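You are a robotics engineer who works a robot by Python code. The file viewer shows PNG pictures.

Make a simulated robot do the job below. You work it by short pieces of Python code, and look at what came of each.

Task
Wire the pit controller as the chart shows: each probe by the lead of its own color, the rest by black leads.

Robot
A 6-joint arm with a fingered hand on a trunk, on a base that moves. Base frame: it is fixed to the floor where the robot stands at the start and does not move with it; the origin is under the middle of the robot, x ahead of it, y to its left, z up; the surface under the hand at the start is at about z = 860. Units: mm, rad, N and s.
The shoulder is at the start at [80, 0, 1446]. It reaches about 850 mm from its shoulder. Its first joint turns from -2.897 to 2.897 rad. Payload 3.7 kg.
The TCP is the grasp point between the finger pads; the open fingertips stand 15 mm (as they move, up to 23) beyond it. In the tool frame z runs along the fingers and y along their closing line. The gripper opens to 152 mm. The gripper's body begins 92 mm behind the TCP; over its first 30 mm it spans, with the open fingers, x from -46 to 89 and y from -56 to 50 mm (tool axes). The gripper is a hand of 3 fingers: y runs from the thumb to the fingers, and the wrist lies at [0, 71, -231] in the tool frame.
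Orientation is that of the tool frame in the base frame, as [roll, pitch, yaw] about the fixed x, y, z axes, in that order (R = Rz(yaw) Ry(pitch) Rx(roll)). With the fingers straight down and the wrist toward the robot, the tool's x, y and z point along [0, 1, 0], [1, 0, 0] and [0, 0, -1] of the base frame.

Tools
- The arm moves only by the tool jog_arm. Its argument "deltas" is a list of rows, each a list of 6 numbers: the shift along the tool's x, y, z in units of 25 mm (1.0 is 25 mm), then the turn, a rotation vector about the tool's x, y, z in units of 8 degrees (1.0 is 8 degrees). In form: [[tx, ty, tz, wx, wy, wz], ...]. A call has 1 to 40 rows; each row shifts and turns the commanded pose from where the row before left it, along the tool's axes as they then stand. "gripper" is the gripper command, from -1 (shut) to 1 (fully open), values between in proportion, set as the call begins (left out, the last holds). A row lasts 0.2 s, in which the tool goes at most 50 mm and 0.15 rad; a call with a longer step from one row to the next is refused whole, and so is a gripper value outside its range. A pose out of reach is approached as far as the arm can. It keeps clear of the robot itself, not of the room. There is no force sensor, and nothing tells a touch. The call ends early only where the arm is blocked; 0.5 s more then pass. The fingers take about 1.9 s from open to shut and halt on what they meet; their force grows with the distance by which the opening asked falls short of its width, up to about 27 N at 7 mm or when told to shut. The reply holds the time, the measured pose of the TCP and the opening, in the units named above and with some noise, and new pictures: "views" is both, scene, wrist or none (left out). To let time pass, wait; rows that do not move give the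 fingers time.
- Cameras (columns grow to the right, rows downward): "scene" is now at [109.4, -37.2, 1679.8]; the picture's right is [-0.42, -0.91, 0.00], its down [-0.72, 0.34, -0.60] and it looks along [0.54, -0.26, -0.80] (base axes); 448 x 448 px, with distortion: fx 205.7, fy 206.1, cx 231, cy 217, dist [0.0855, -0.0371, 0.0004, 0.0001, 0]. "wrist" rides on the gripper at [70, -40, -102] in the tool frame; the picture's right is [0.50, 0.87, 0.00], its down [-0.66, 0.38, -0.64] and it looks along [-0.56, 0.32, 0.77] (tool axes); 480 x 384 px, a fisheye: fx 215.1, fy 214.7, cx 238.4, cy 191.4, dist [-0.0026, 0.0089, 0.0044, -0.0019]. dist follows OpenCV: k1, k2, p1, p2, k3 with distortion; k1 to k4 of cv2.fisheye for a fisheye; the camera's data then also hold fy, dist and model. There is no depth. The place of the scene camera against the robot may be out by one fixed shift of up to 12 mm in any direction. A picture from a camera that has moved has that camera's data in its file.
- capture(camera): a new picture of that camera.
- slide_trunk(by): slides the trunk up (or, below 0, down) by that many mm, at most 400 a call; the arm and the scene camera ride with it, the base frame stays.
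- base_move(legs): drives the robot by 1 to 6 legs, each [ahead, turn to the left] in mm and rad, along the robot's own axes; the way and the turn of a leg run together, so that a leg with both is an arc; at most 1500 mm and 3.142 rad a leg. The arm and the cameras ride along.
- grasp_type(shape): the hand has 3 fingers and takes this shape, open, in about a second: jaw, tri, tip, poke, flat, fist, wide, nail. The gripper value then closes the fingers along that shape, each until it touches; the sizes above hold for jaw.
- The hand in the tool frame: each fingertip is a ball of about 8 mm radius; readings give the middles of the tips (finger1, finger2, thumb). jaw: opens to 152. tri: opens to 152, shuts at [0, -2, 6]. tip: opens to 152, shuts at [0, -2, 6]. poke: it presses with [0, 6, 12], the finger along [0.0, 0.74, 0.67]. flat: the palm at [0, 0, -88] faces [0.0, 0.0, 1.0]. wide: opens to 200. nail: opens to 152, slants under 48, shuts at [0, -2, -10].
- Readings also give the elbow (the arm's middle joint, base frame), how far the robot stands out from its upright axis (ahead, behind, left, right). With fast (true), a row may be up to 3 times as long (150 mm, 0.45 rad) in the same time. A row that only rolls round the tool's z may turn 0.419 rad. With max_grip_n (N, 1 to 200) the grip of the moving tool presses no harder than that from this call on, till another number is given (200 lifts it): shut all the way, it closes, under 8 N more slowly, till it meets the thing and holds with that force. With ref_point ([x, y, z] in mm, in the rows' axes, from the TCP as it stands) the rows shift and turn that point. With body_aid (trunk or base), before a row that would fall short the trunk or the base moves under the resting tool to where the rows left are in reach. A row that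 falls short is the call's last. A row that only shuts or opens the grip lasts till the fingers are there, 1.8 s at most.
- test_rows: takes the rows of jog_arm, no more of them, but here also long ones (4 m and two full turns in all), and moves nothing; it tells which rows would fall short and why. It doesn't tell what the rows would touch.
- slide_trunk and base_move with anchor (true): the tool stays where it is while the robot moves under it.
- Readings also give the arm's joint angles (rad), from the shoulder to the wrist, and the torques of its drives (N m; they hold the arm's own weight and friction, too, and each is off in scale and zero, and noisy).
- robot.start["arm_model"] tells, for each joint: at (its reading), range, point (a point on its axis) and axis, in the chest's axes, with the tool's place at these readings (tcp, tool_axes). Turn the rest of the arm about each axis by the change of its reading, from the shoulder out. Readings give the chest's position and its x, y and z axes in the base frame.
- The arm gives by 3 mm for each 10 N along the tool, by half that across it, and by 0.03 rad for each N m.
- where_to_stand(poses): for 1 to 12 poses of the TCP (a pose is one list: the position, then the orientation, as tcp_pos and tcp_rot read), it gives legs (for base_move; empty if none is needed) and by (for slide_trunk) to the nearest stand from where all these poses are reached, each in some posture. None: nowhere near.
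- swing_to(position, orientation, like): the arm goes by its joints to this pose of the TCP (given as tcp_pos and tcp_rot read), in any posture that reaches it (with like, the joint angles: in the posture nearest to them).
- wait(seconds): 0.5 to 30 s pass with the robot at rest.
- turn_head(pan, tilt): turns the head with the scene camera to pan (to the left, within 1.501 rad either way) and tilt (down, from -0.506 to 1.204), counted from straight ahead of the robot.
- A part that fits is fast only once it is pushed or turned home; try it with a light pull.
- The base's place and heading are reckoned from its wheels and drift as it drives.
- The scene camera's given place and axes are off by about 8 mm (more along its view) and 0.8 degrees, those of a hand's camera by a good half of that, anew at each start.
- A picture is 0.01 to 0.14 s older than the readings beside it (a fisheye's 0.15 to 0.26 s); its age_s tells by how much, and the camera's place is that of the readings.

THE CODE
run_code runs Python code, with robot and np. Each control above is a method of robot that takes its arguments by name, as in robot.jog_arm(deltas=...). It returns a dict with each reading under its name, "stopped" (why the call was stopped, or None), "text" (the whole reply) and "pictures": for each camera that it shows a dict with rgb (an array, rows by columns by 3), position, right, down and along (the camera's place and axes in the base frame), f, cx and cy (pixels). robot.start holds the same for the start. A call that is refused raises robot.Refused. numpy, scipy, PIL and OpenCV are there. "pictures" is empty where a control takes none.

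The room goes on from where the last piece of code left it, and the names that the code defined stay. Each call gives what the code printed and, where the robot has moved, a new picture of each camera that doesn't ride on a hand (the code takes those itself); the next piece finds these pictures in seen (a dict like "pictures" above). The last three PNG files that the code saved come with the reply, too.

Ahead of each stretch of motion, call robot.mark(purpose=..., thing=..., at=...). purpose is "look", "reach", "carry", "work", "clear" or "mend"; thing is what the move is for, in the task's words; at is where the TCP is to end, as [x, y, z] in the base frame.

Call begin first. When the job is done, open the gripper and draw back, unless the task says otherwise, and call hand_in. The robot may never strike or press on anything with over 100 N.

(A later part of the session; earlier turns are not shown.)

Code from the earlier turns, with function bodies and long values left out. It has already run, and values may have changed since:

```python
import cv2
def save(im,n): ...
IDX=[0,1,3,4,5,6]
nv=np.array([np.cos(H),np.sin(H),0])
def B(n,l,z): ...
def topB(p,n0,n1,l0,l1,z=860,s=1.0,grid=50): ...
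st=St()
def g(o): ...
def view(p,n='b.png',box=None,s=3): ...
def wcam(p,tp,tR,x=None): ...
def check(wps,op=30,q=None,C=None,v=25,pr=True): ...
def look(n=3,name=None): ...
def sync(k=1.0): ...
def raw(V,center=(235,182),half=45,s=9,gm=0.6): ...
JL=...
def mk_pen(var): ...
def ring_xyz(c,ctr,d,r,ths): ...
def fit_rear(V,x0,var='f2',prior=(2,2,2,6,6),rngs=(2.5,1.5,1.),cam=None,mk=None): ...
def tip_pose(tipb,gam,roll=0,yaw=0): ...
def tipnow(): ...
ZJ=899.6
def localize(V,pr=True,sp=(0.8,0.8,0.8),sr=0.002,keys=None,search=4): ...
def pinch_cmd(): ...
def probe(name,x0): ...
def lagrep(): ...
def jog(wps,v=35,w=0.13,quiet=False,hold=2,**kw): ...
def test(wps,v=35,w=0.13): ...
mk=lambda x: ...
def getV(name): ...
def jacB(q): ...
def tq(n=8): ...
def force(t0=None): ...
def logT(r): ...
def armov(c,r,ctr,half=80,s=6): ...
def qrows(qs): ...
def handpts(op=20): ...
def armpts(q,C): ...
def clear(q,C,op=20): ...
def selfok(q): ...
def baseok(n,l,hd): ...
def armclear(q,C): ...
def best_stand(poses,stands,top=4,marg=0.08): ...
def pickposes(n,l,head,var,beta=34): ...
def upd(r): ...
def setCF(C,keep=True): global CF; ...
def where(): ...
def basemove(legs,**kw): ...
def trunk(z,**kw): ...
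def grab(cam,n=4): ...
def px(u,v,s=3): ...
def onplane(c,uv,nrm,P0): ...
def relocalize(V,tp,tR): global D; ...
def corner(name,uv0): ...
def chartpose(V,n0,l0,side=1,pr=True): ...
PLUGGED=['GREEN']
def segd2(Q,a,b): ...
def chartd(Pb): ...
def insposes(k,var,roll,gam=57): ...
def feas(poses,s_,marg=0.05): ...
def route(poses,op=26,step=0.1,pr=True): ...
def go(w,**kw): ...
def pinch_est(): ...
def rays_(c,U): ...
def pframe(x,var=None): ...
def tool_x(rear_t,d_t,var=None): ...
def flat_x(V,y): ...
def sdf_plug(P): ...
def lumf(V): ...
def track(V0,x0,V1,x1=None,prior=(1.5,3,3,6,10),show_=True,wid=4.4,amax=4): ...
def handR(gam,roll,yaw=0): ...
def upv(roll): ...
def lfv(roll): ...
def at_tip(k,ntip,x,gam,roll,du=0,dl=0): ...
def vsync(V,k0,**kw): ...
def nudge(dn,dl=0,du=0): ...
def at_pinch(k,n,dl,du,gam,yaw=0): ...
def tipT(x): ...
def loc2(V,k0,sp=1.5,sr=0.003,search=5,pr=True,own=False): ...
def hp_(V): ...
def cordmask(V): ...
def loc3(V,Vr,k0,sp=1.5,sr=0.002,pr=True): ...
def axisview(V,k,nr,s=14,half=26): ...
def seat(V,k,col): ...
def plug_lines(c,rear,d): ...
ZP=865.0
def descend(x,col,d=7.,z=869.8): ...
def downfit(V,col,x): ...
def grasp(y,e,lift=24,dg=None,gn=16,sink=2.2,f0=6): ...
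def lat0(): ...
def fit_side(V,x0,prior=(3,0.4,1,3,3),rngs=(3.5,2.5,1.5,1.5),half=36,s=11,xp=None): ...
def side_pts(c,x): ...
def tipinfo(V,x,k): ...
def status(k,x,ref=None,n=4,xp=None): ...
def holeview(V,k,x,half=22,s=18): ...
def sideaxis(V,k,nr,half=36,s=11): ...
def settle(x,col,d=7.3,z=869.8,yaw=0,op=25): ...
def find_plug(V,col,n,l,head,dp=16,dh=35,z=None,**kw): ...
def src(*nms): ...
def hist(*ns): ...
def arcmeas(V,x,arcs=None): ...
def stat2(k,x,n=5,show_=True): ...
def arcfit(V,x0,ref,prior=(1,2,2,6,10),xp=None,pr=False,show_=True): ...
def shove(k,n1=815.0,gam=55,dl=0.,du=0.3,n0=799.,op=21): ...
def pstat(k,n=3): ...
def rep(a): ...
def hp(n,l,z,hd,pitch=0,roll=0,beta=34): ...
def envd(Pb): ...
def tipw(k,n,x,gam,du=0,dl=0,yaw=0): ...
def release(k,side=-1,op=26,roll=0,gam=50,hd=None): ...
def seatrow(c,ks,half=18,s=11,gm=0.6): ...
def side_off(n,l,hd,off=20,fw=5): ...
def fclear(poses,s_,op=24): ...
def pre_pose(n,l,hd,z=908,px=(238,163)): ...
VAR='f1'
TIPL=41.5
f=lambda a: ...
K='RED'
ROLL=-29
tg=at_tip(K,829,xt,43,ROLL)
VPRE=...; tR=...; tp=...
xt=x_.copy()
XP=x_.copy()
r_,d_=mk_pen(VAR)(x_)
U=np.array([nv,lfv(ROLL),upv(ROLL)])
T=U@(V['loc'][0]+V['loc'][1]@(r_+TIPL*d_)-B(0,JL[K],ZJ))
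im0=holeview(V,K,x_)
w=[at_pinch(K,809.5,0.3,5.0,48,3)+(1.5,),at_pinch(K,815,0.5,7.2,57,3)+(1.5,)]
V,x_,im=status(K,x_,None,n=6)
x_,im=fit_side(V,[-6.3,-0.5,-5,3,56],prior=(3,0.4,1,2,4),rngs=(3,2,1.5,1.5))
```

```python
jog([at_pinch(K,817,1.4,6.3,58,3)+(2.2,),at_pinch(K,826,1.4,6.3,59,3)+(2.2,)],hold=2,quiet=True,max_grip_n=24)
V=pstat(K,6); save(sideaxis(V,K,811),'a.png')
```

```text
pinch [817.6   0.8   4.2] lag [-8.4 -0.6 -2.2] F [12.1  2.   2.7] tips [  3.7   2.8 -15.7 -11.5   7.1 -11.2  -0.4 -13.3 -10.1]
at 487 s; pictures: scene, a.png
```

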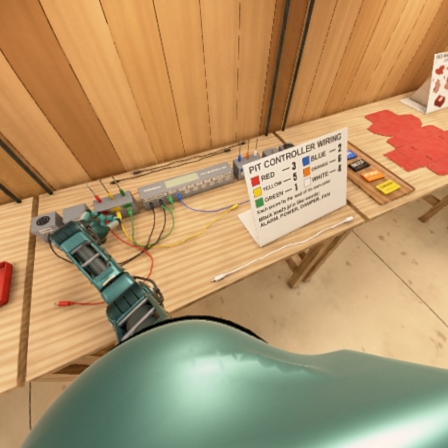

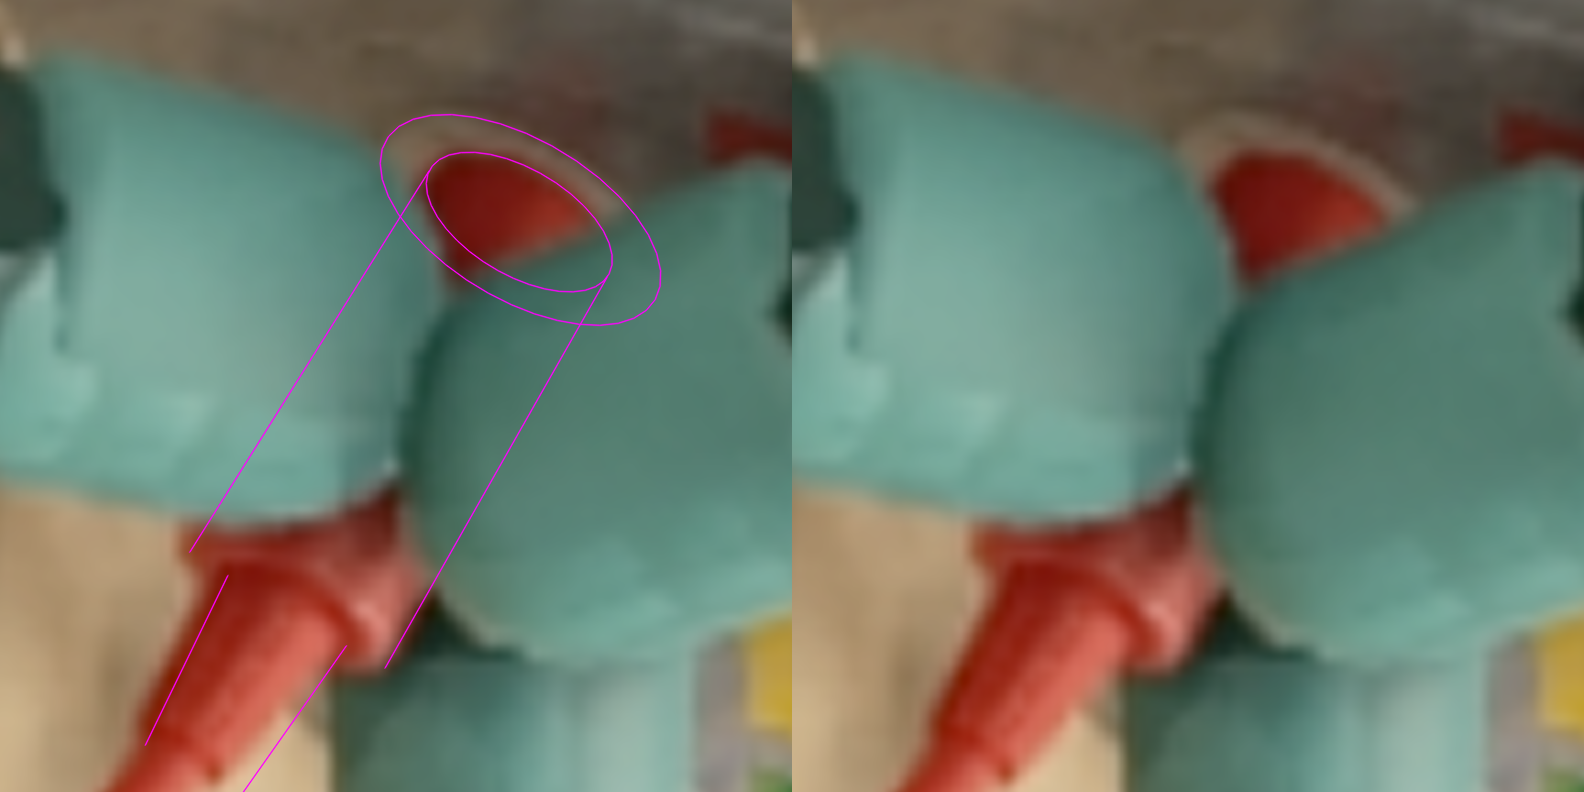

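```python
def letgo(k,op=26,dl=0):
    lag=st.lag; tgt=nudge(lag[0]-24,dl,36)
    robot.mark(purpose='clear',thing='plug in the %s jack'%k.lstrip('cj'),at=list(map(float,tgt)))
    jog([(nudge(lag[0]-0.3,0,lag[2]*0.5),st.cR,9)],hold=0,quiet=True)
    w=[(st.cp,st.cR),(nudge(-0.5),st.cR),(nudge(-4,0,1.5),st.cR,6),(nudge(-12,0,16),st.cR,10),(tgt,st.cR,24)]
    check(w,op=op); go(w,hold=1,gripper=g(op),quiet=True); PLUGGED.append(k)
    V=look(4,'seat '+k); return wcam(V,*loc3(V,VPRE,k,pr=False))
c=letgo(K); save(seatrow(c,[K],half=24,s=11),'z.png')
VAR='f2'; TIPL=41.5; ROLL=0
S=grab('scene',8); save(topB(S,500,760,50,380,z=865,s=3),'t.png')
pp=pre_pose(583,235,66)
w,cl=route([hp(690,170,985,35,5),pp])
robot.mark(purpose='reach',thing='loose plug of the red lead',at=list(map(float,pp[0])))
if min(cl.values())>8 and go(w,hold=3):
    V=look(5,'rL'); x=find_plug(V,'red',583,235,66,dp=20,dh=24,z=ZP); save(topB(V,500,680,120,330,z=863,s=4,grid=25),'t.png')
```

```text
ik err 0.0002 margins [2.37 1.54 1.1  2.74 0.65 1.9 ] maxstep 0.09 qend [-0.49  0.59  0.    1.32 -0.12 -1.36  1.11] {'table': 0, 'wall': 261, 'boxes': -3, 'probes': 39, 'chart': 358, 'plugs': 3}
test(7 rows): every row is in reach
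rows 25 qend [-0.75  0.38  0.    1.79 -0.47 -1.72 -1.46] {'table': 36, 'wall': 283, 'boxes': 35, 'probes': 69, 'chart': 368, 'plugs': 29} selfok True
test(25 rows): every row is in reach
t 495.9 pinch [585.4 235.6 908.9] fk-cmd [ 1.2 -2.2  0.9] [ 0.11  0.05 -0.14] open 26.6 rho [21.3 22.  22.2] z [-9.  -8.4 -9.5] tipz [906.2 923.8 906. ] 
   q [-0.742, 0.382, 0.0, 1.789, -0.463, -1.724, -1.461] tq [0.15, 12.32, -0.52, 4.16, -0.26, 0.73, -0.03]
coarse [  0.96 582.5  228.5   66.  ]
plug red rear n,l,head,z [582.3 229.9  65.3 865. ] sd [0.12 0.19 0.29 0.01] med 0.08 [34]
at 496 s; pictures: scene, z.png, fit.png, t.png
```

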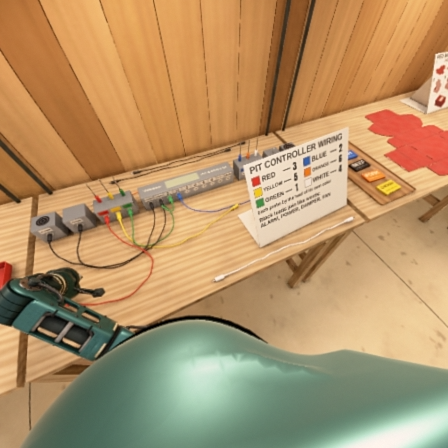

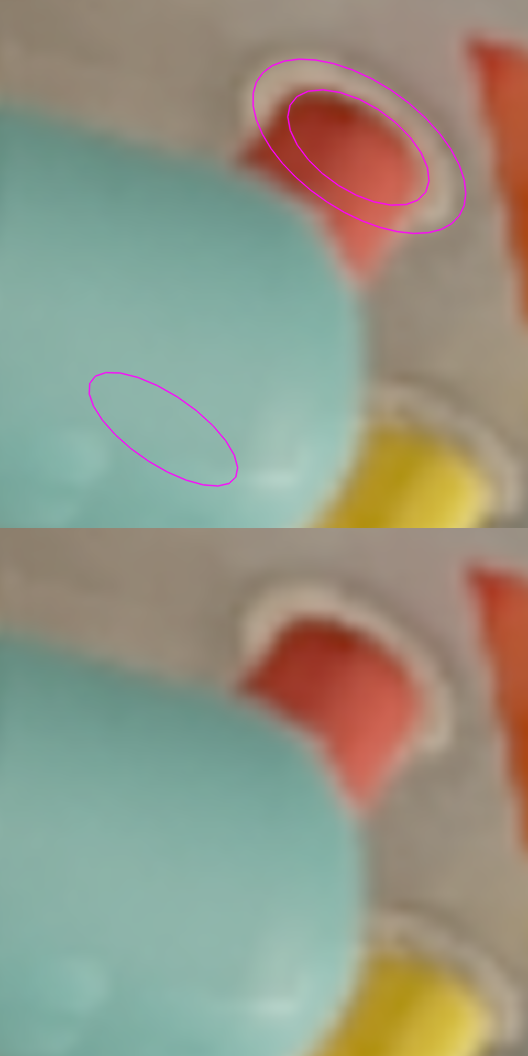

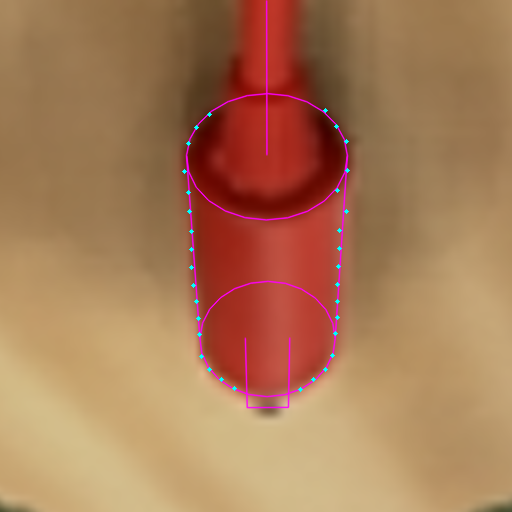

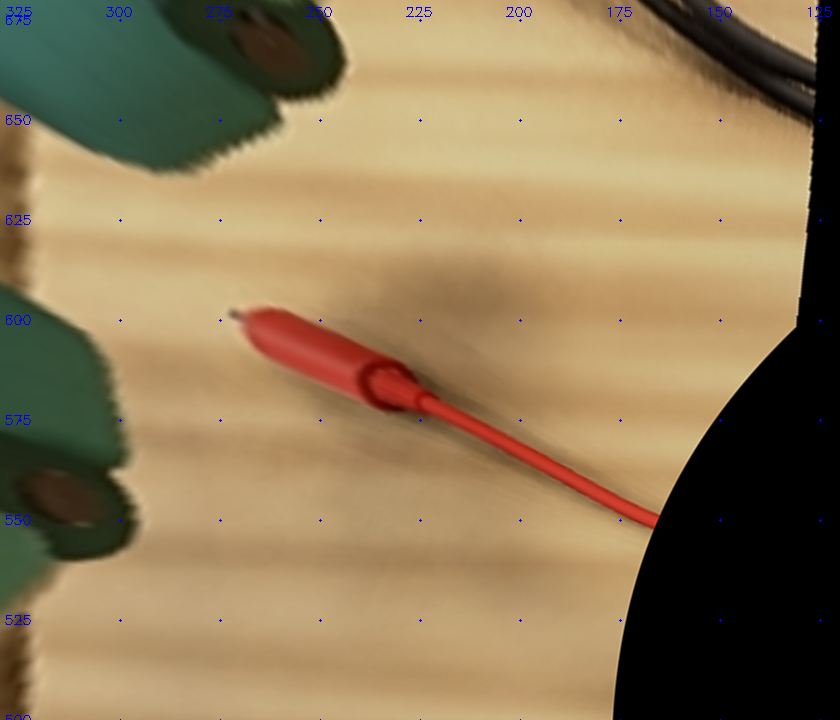

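```python
Vd,y,e=descend(x,'red',d=7.3)
if np.abs(e-[7.3,0]).max()<3 and abs(y[2]-x[2])<4:
    REF=(Vd,flat_x(Vd,y)); V=grasp(y,e,dg=7.3,sink=2.2)
    xt,im=arcfit(V,[-6.8,0,-5.2,0,34.5],REF); save(im,'fit2.png')
```

```text
ik err 0.0000 margins [2.11 1.49 0.83 2.39 0.35 1.59] maxstep 0.04 qend [-0.75  0.34  0.    1.7  -0.47 -1.61 -1.39] {'table': -2, 'wall': 477, 'boxes': 210, 'probes': 265, 'chart': 391, 'plugs': 170}
t 497.8 pinch [585.1 237.7 871.6] fk-cmd [-0.3  1.2  1.8] [0.04 0.08 0.14] open 26.6 rho [21.5 22.  21. ] z [-10.3  -8.4  -9.6] tipz [869.9 886.4 868.8] 
   q [-0.75, 0.344, 0.0, 1.698, -0.466, -1.616, -1.391] tq [-0.25, 9.99, -0.61, 3.28, -0.13, 0.35, -0.09]
plug red rear n,l,head,z [581.6 229.9  65.1 865. ] sd [0.15 0.25 0.29 0.01] med 0.14 [37]
pinch ahead of rear 8.5, left 0.1
closed 12.2 [ 11.1   6.6 -10.9  -8.1   5.  -12.   -0.5 -16.5 -10.3] [584.5 236.9 869.2]
lifted 12.2
t 501.4 pinch [584.3 235.8 894. ] fk-cmd [-0.7  0.5  0.2] [0.02 0.16 0.17] open 11.5 rho [12.5  8.8 16.5] z [ -9.5 -11.8 -10.3] tipz [894.7 904.4 893.8] 
   q [-0.747, 0.363, 0.0, 1.759, -0.466, -1.686, -1.429] tq [-0.04, 11.34, -0.87, 4.84, -0.31, 0.66, 0.02]
arcfit [-6.29 -0.38 -2.4   5.41 31.06] sd [0.95 0.1  0.33 0.99 0.71]
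at 501 s; pictures: scene, fit.png, fit2.png
```

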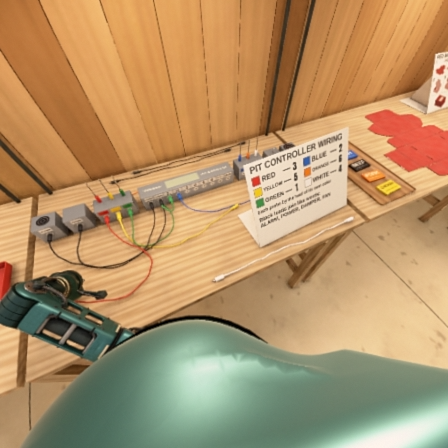

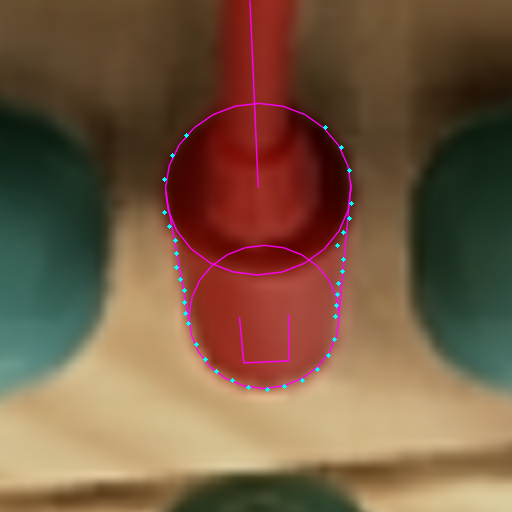

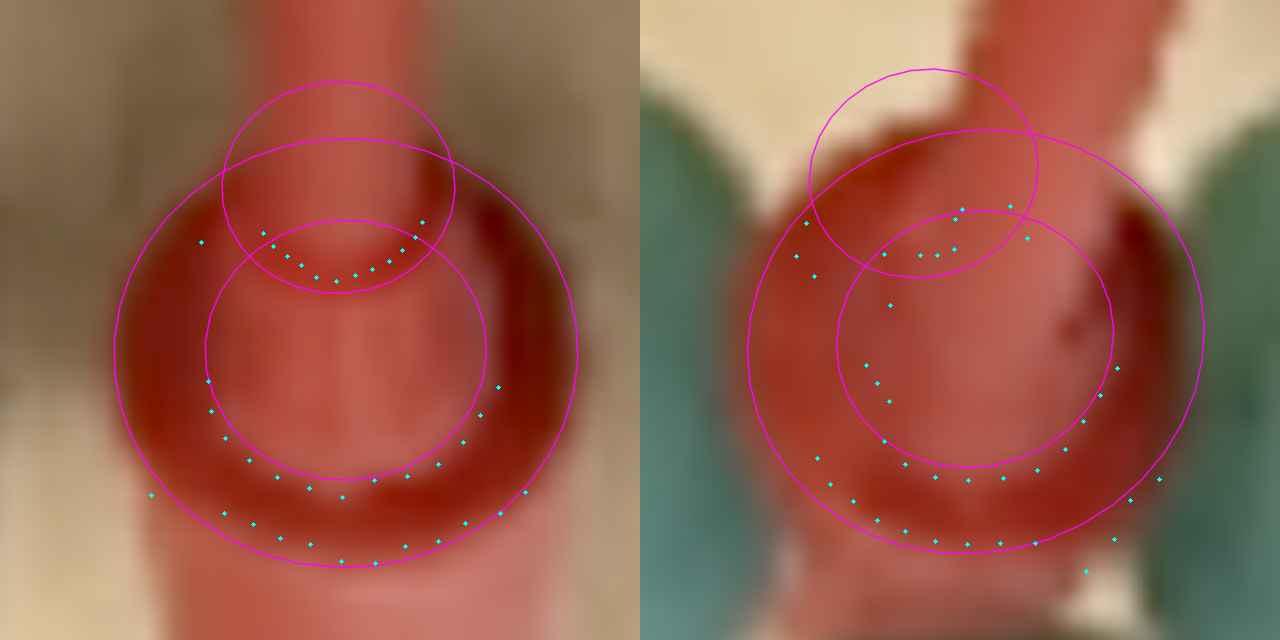

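```python
V=look(10,'held'); save(np.hstack([raw(V,center=(235,182),half=32,s=12,gm=0.7),cv2.resize(cv2.resize(V['rgb'][150:214,203:267,1],None,fx=12,fy=12,interpolation=cv2.INTER_CUBIC)[...,None].repeat(3,2).clip(0,127)*2,(768,768))]),'a.png'); view(V,'w.png',s=2); print(lat0(),st.tips)
x2,im2=track(REF[0],REF[1],V,[-6.8,-1,-3.5,-6,38]); save(im2,'b.png')
```

```text
-1.5837168574084184 [[ 10.1   7.3  -9.5]
 [ -7.7   4.3 -11.8]
 [ -0.5 -16.5 -10.3]]
track [-5.73 -0.54 -3.4  -9.13 41.21] ncc [0.67 0.74] tip(tool) [-18.52   2.47  15.77]
at 501 s; pictures: a.png, w.png, b.png
```

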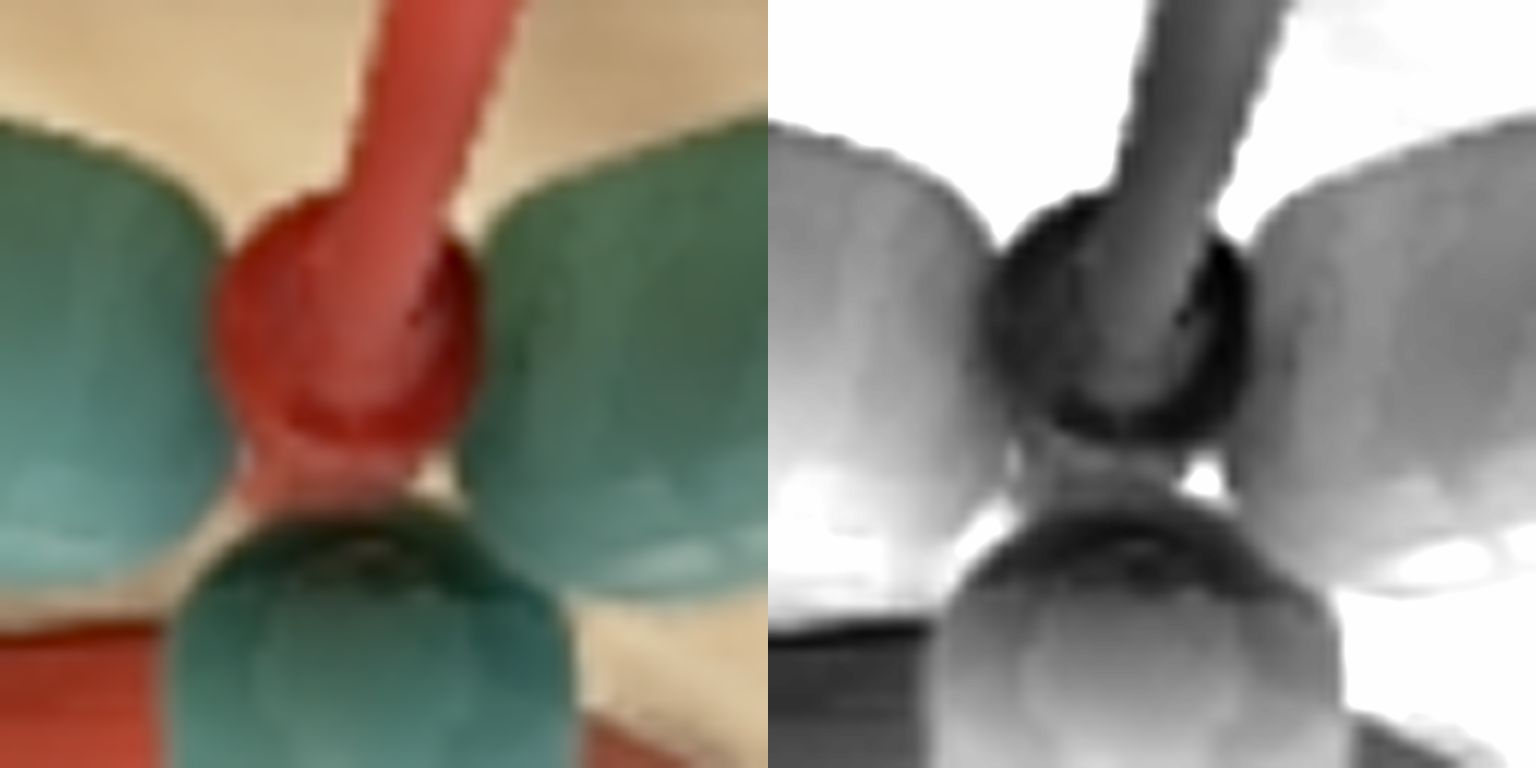

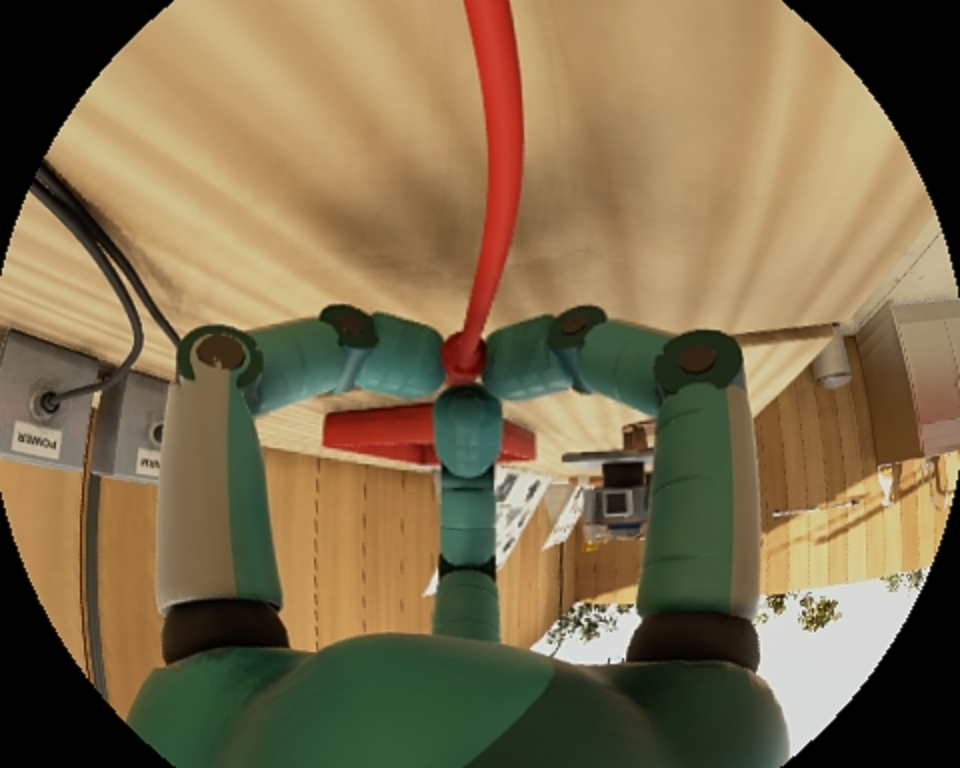

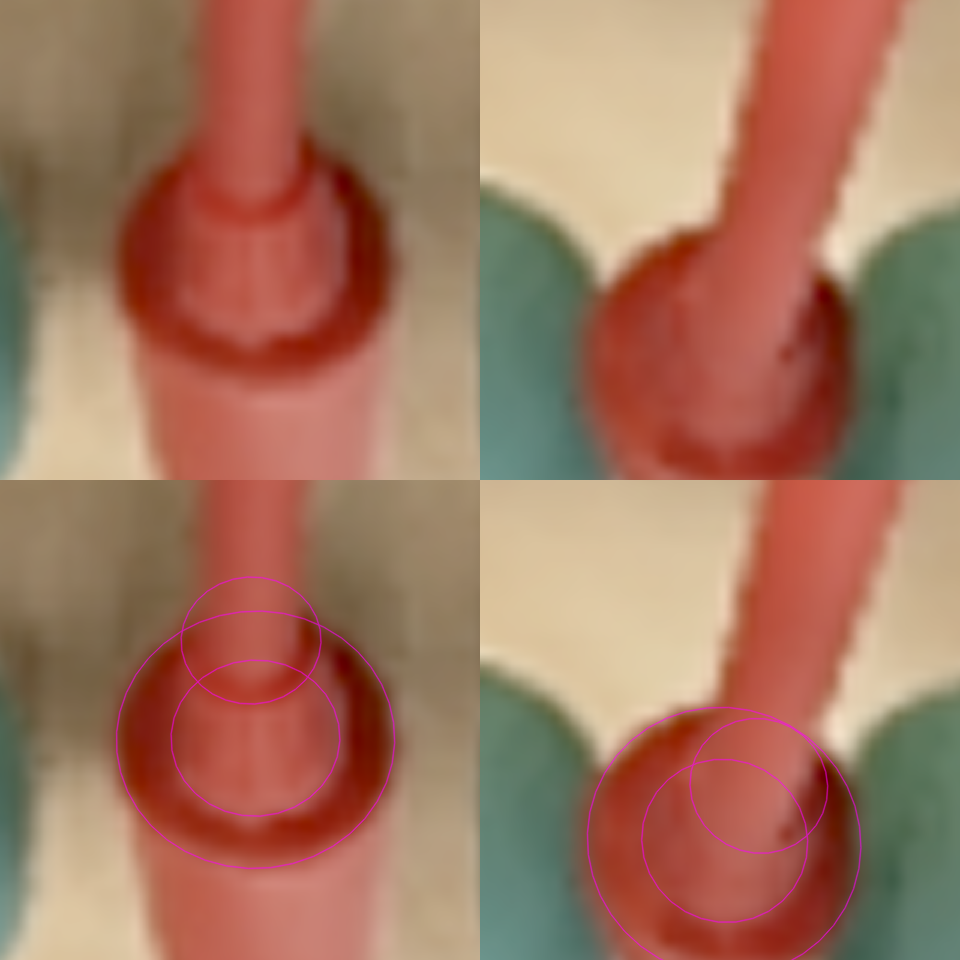

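```python
xt=np.array([-6.3,-0.6,-3.2,-8,41.0]); K='j3'; ROLL=29
tg=at_tip(K,829,xt,46,ROLL)
w,cl=route([hp(615,190,965,55,5),hp(665,40,1010,35,12),hp(725,-130,995,16,10,8),hp(765,-212,945,8,4,18,40)],op=10); w=[(p,R,32) for p,R,_ in w]
robot.mark(purpose='carry',thing='red plug to jack 3',at=list(map(float,tg[0])))
if min(cl.values())>8 and go(w,hold=3):
    V=look(8,'near'); view(V,'w.png',s=2); x_,im=arcfit(V,xt,REF); save(im,'a.png')
    S=grab('scene',6); save(topB(S,500,900,-400,300,z=865,s=2),'t.png')
```

```text
rows 17 qend [ 0.31  0.61  0.    1.49 -0.12 -1.68 -1.28] {'table': 48, 'wall': 305, 'boxes': 55, 'probes': 149, 'chart': 85, 'plugs': 54} selfok True
test(26 rows): every row is in reach
t 507.8 pinch [ 766.6 -211.3  946.2] fk-cmd [1.6 0.7 1.3] [-0.38 -0.21  0.06] open 11.3 rho [12.4 10.5 15. ] z [-11.4 -10.9 -10.4] tipz [950.9 958.3 942.7] 
   q [0.305, 0.609, 0.0, 1.496, -0.124, -1.679, -1.278] tq [-0.22, 13.88, -0.59, 4.76, 0.05, 0.64, 0.02]
arcfit [-6.02 -0.45 -0.5  -4.47 43.56] sd [0.95 0.07 0.12 0.6  0.64]
at 508 s; pictures: scene, w.png, a.png, t.png
```

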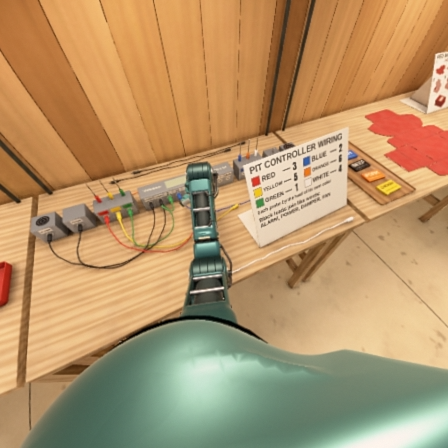

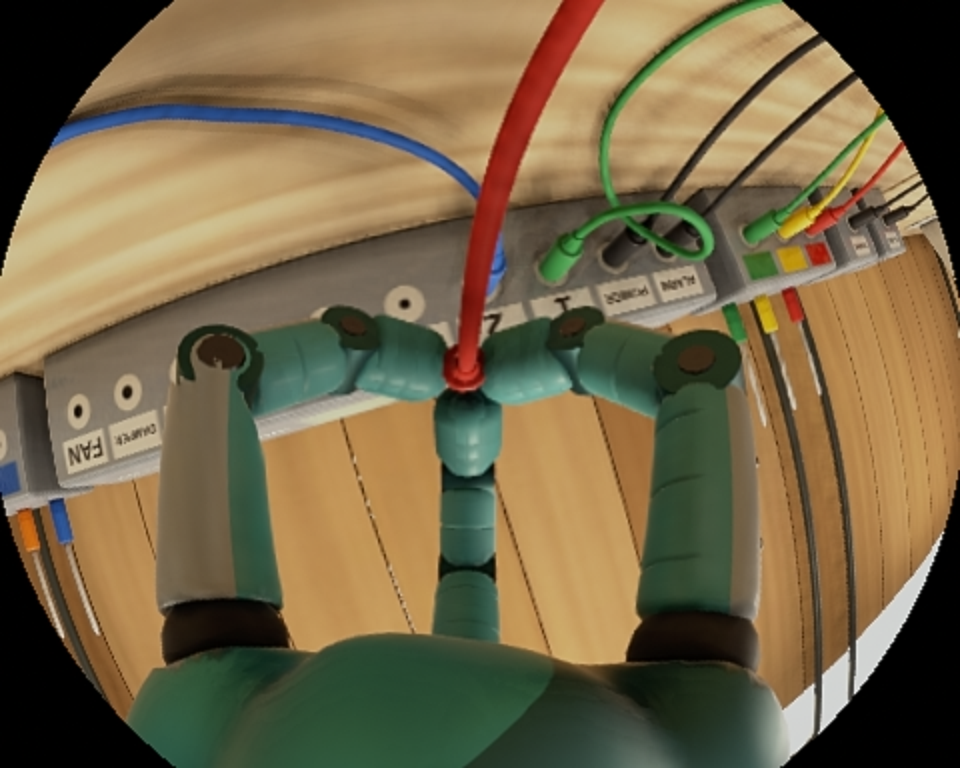

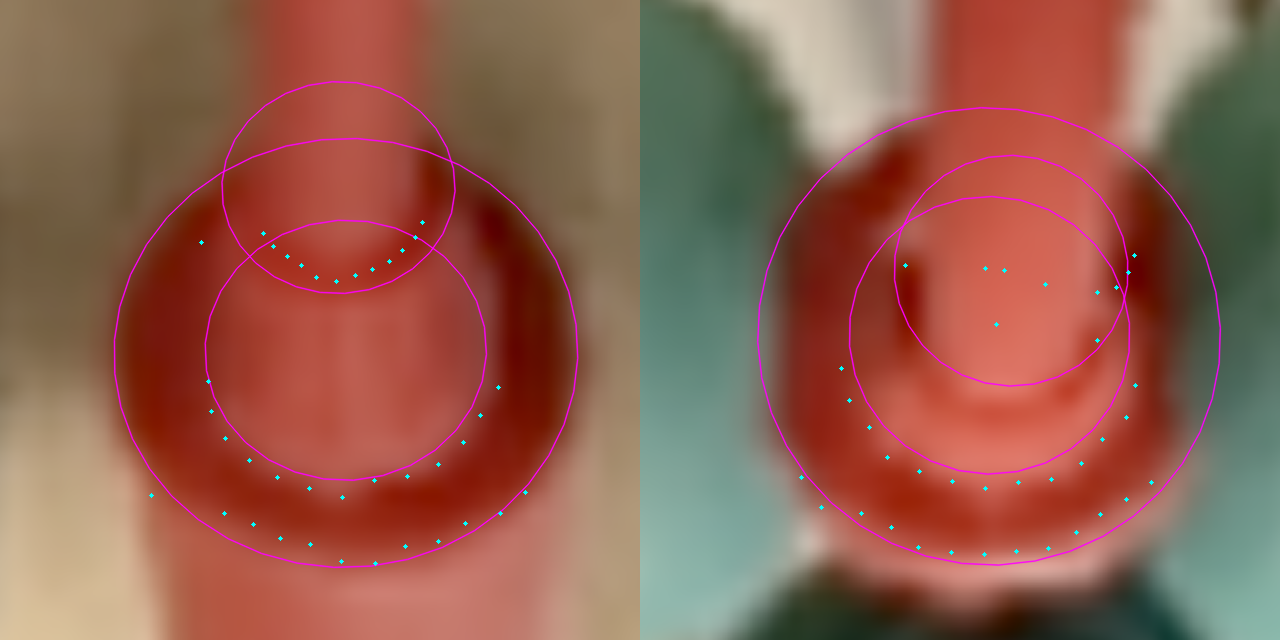

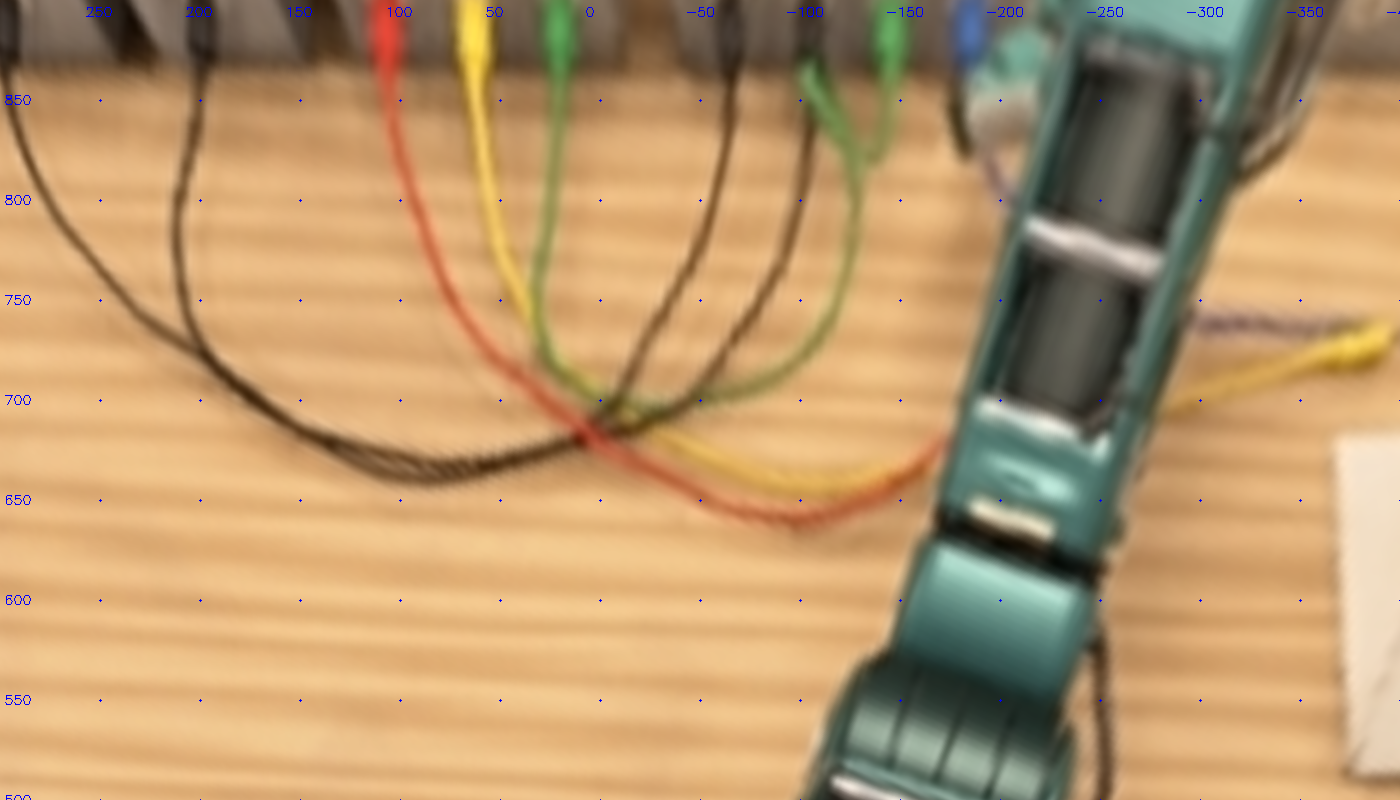

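```python
V=look(12,'near'); tp,tR=vsync(V,K,own=True,sp=3,search=7); VPRE=wcam(V,tp,tR); VNEAR=VPRE
xt,im=arcfit(V,[-5.2,-0.5,-0.6,-3,50],REF); save(im,'a.png')
```

```text
loc2 [ 0.97 -0.44 -0.26] [ 0.04 -0.01  0.  ] [('j3', [0.0, 0.0]), ('cDAMPER', [-0.1, -0.0]), ('cFAN', [0.1, -0.1])]
base [ 120.8  -84.2 1300. ] hd -0.6
arcfit [-4.9  -0.46 -1.16 -3.34 49.76] sd [0.94 0.07 0.07 0.5  0.37]
at 508 s; pictures: a.png
```

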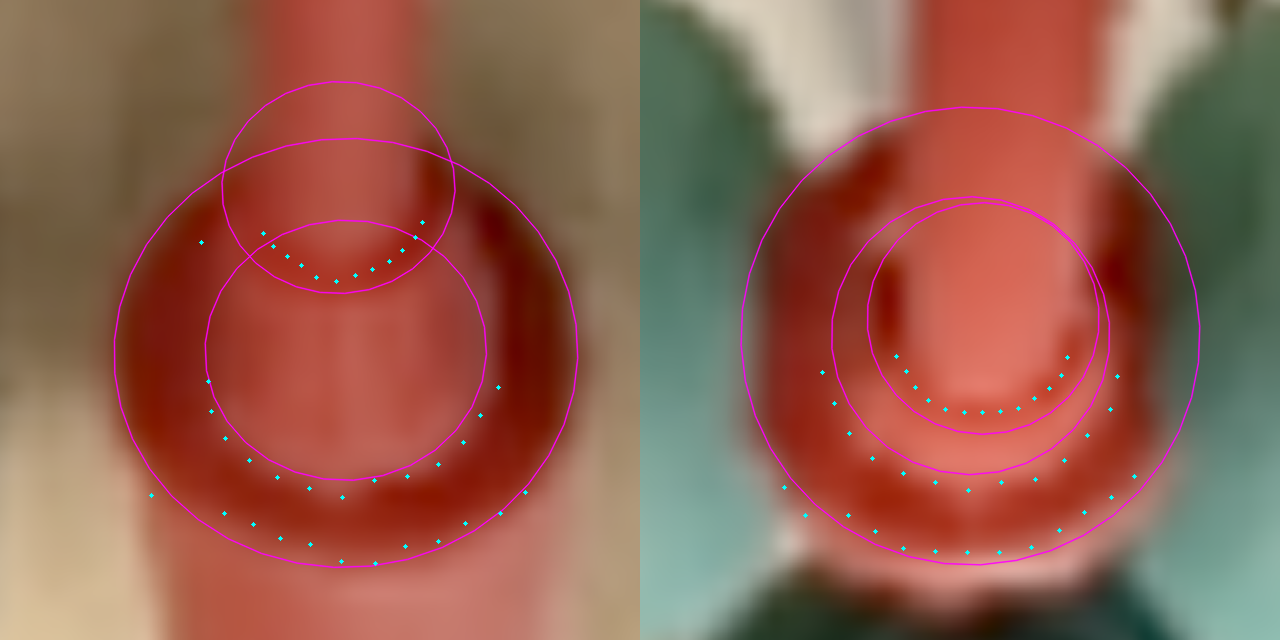

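```python
tg=at_tip(K,830,xt,53,ROLL)
w,cl=route([tg],op=10); w=[(p,R,22) for p,R,_ in w]
go(w,hold=3); T0q=np.array(st.r['joint torques'])[IDX]
V=look(6,'pre'); tp,tR=vsync(V,K,own=True,sp=2.5); VPRE=wcam(V,tp,tR)
V,xt,im=stat2(K,xt,n=10); save(im,'a.png'); view(V,'w.png',s=2)
```

```text
rows 3 qend [ 0.35  0.55  0.    1.31  0.05 -1.39 -1.05] {'table': 4, 'wall': 285, 'boxes': 17, 'probes': 208, 'chart': 73, 'plugs': 12} selfok True
test(3 rows): every row is in reach
t 509.5 pinch [ 791.  -216.6  898.7] fk-cmd [-2.4 -0.1 -0.5] [-0.01  0.47 -0.19] open 11.9 rho [12.4 10.5 15. ] z [-11.4 -10.9 -10.4] tipz [905.1 911.3 892.7] 
   q [0.353, 0.548, 0.0, 1.323, 0.047, -1.398, -1.051] tq [-0.47, 14.58, -0.54, 4.97, 0.24, 0.71, 0.0]
loc2 [1.25 0.2  0.09] [ 0.04 -0.01  0.09] [('j4', [0.0, -0.0]), ('j5', [-0.1, 0.1]), ('cFAN', [-0.1, -0.0]), ('BLUE', [0.4, -0.3])]
base [ 121.9  -85.1 1300. ] hd -0.5
arcfit [-4.74 -0.5  -0.81 -3.56 49.71] sd [0.96 0.07 0.08 0.53 0.46]
  pinch [792.2   0.6  -1.3] rear [787.6  -0.1  -2.3] tip [829.   -0.5  -0.2] pitch 2.9 yaw -0.5 lag [-0.  0.  0.] F [0. 0. 0.] tips [ 10.8   6.1 -11.4  -9.4   4.7 -10.9  -1.1 -15.  -10.4]
at 509 s; pictures: scene, a.png, w.png
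```

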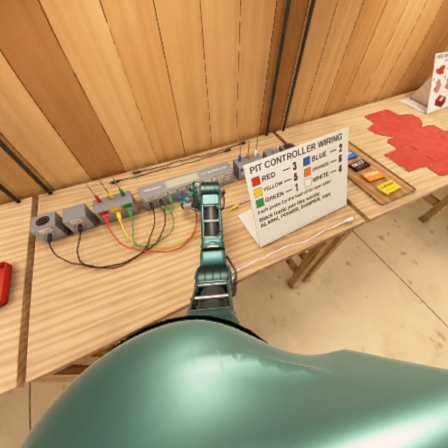

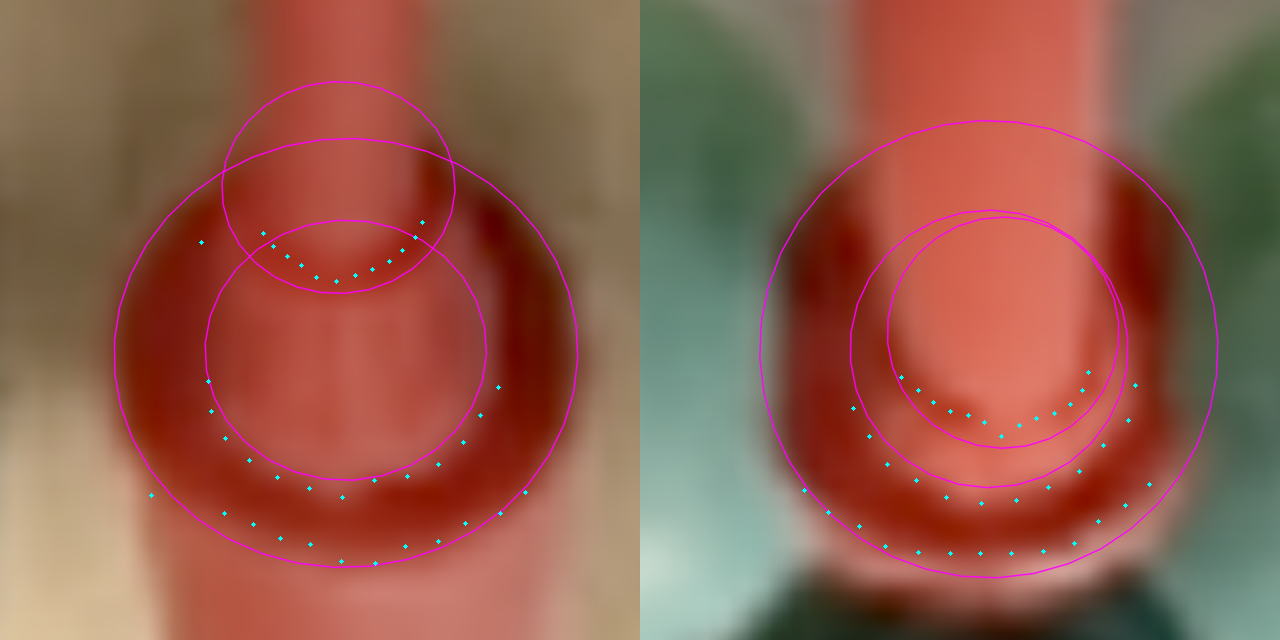

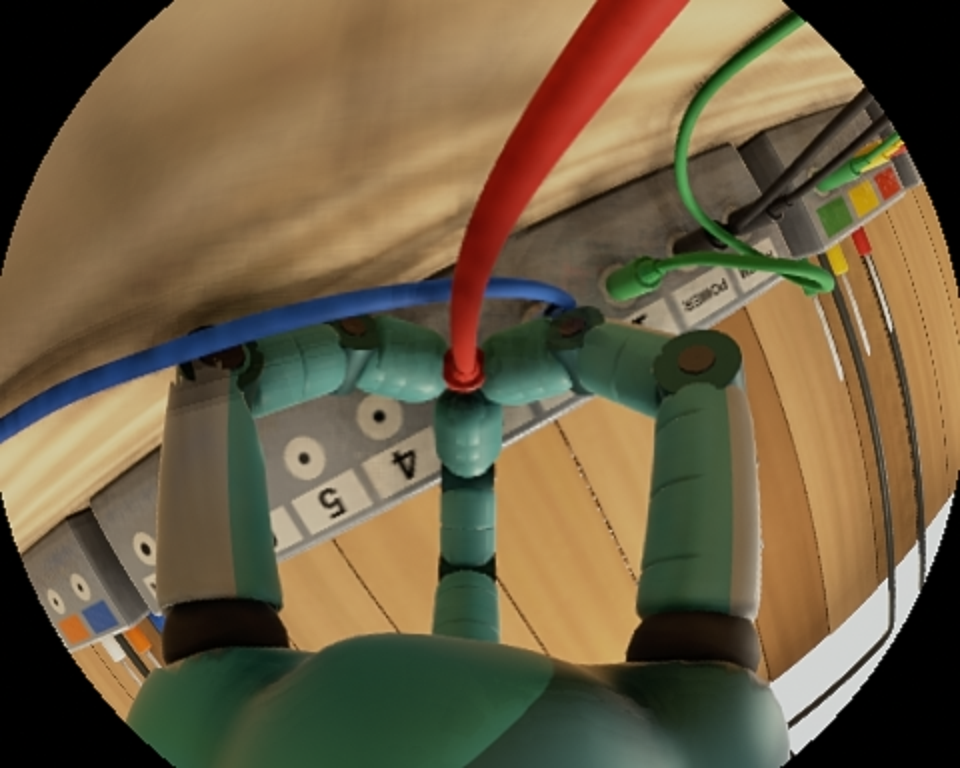

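```python
robot.mark(purpose='work',thing='push red plug into jack 3',at=list(map(float,nudge(24))))
jog([(nudge(7,0.4,0.3),st.cR,4),(nudge(16,0.4,0.6),st.cR,2.3)],hold=2,quiet=True)
V,x_,im=stat2(K,xt,n=8); save(np.hstack([im[:,640:],cv2.resize(axisview(V,K,803),(640,640))]),'a.png')
```

```text
arcfit [-4.45 -0.31 -2.13 -2.6  63.99] sd [0.95 0.07 0.26 0.68 0.4 ]
  pinch [807.7   1.1  -0.9] rear [803.    0.6  -2.1] tip [843.7   0.8 -10.2] pitch -11.3 yaw 0.4 lag [-0.5  0.1 -0.2] F [ 3.8 -1.  -0.2] tips [ 10.8   6.1 -11.4  -4.6   3.5 -14.5   0.6 -13.5 -10.8]
at 512 s; pictures: scene, a.png
```

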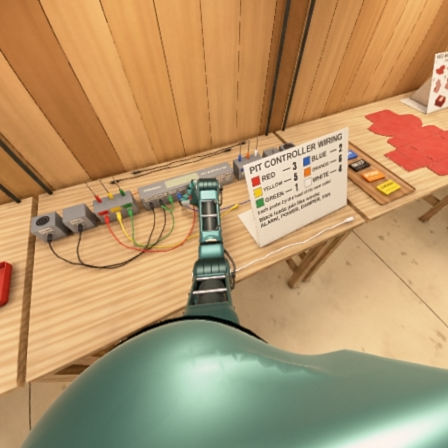

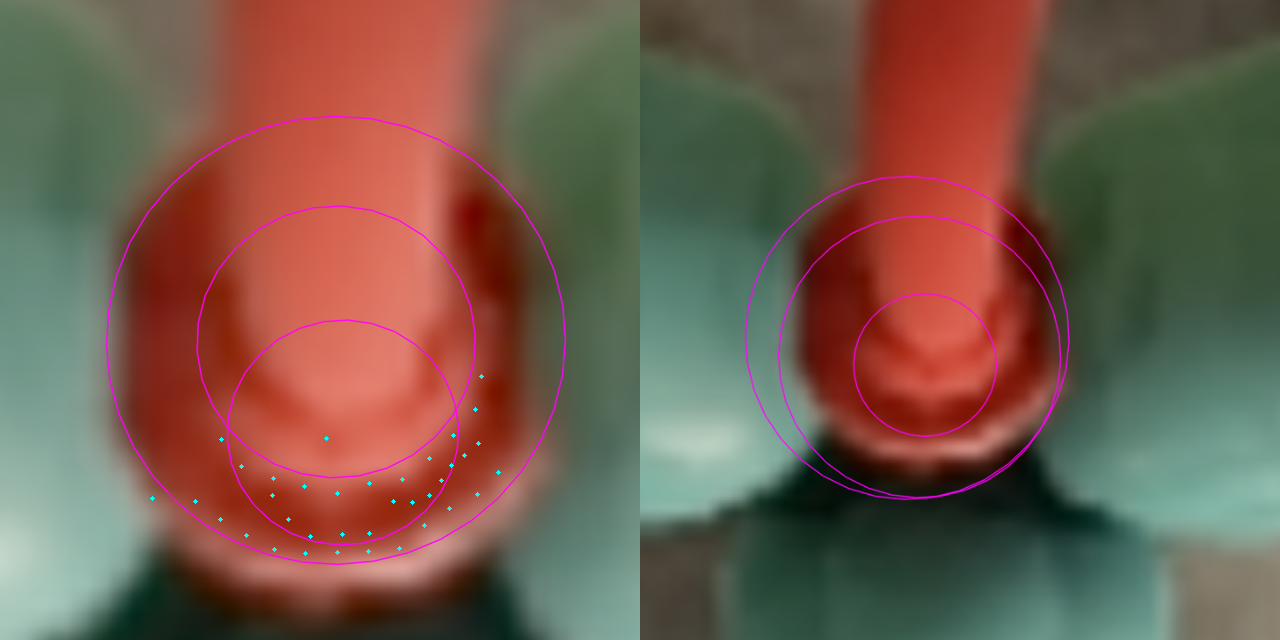

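```python
jog([at_pinch(K,812.5,0.3,2.6,58,-3)+(1.5,)],hold=2,quiet=True)
V=pstat(K,6); save(axisview(V,K,806,s=12,half=32),'a.png')
```

```text
pinch [811.4   0.7   1.2] lag [-1.1  0.5 -1.5] F [ 0.1 -0.8  3.5] tips [ 10.8   6.1 -11.4  -6.5   3.7 -13.3   0.6 -13.5 -10.8]
at 513 s; pictures: scene, a.png
```

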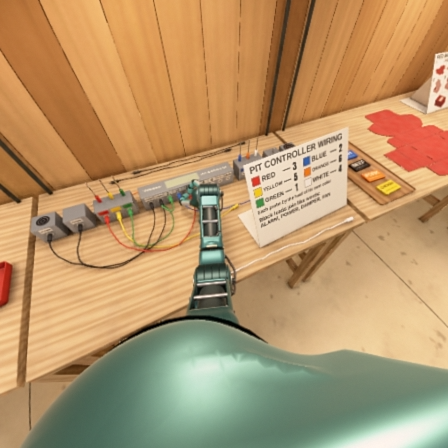

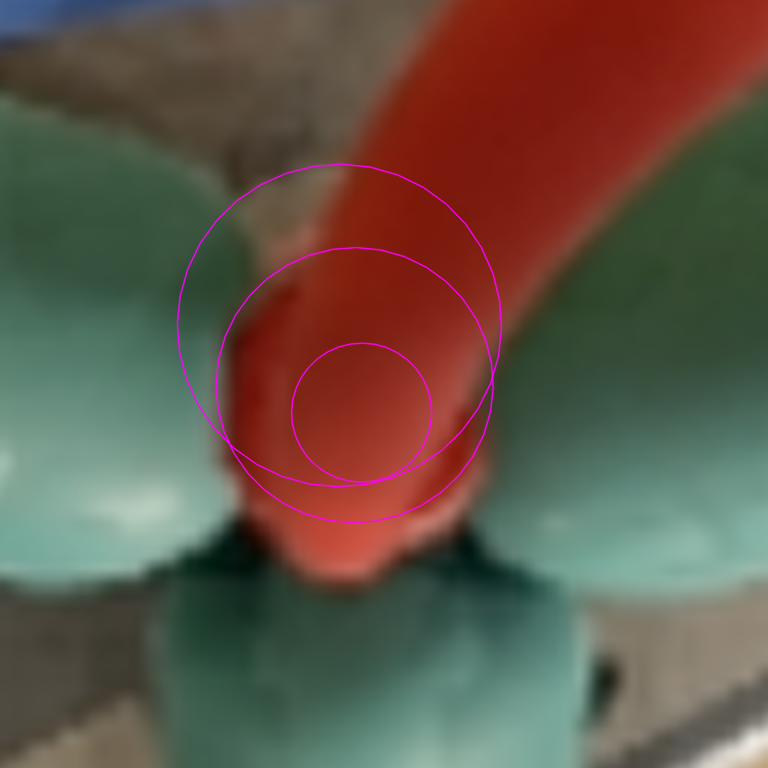

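```python
jog([at_pinch(K,825,0.2,2.0,59,-3)+(2.3,)],hold=2,quiet=True,max_grip_n=24)
V=pstat(K,6); save(axisview(V,K,811,s=12,half=32),'a.png')
```

```text
pinch [816.5  -0.    0.8] lag [-8.5 -0.2 -1.3] F [17.8 -1.6 -0.7] tips [ 10.8   6.1 -11.4  -6.2   3.4 -14.3   0.6 -13.5 -10.8]
at 515 s; pictures: scene, a.png
```

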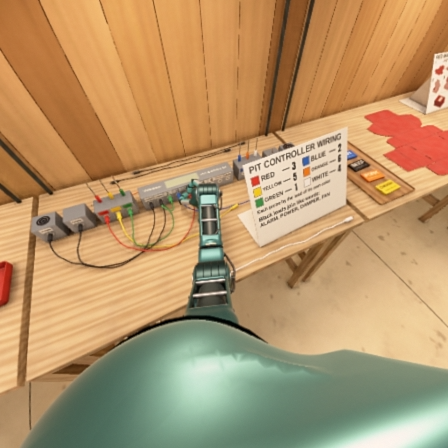

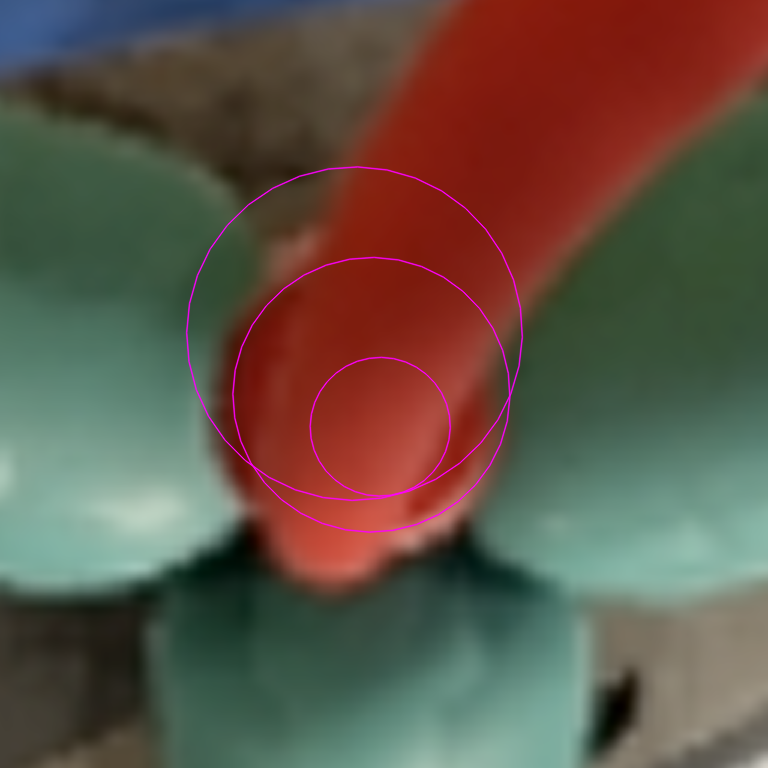

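```python
V=release(K,side=-1,roll=5,gam=45,hd=5); PLUGGED.append(K); tp,tR=loc2(V,K,sp=2.5); c=wcam(V,tp,tR)
save(seatrow(c,['j3','j2'],half=22,s=11),'z.png'); view(V,'w.png',s=2)
S=grab('scene',10); save(topB(S,400,900,-1100,100,z=865,s=1.5),'t.png')
```

```text
ik err 0.0001 margins [2.5  1.53 1.14 2.52 0.46 1.75] maxstep 0.08 qend [ 0.28  0.64  0.    1.43 -0.34 -1.54 -1.25] {'table': -2, 'wall': 262, 'boxes': -2, 'probes': 191, 'chart': 70, 'plugs': -1}
test(9 rows): every row is in reach
t 519.4 pinch [ 790.7 -255.8  950.1] fk-cmd [ 0.7 -0.1  0.2] [ 0.31 -0.22  0.2 ] open 27.3 rho [21.6 22.5 20.3] z [-10.3 -10.4  -9.9] tipz [949.2 971.2 946.3] 
   q [0.284, 0.641, 0.0, 1.422, -0.335, -1.538, -1.251] tq [-0.29, 14.5, -0.58, 4.84, -0.07, 0.84, 0.05]
loc2 [-0.75 -0.01 -0.51] [ 0.03 -0.    0.07] [('j4', [0.0, -0.0]), ('j5', [-0.0, 0.0]), ('j6', [-0.1, -0.0]), ('cDAMPER', [-0.1, -0.0]), ('cFAN', [0.0, 0.1]), ('BLUE', [0.7, -0.1])]
at 519 s; pictures: scene, z.png, w.png, t.png
```

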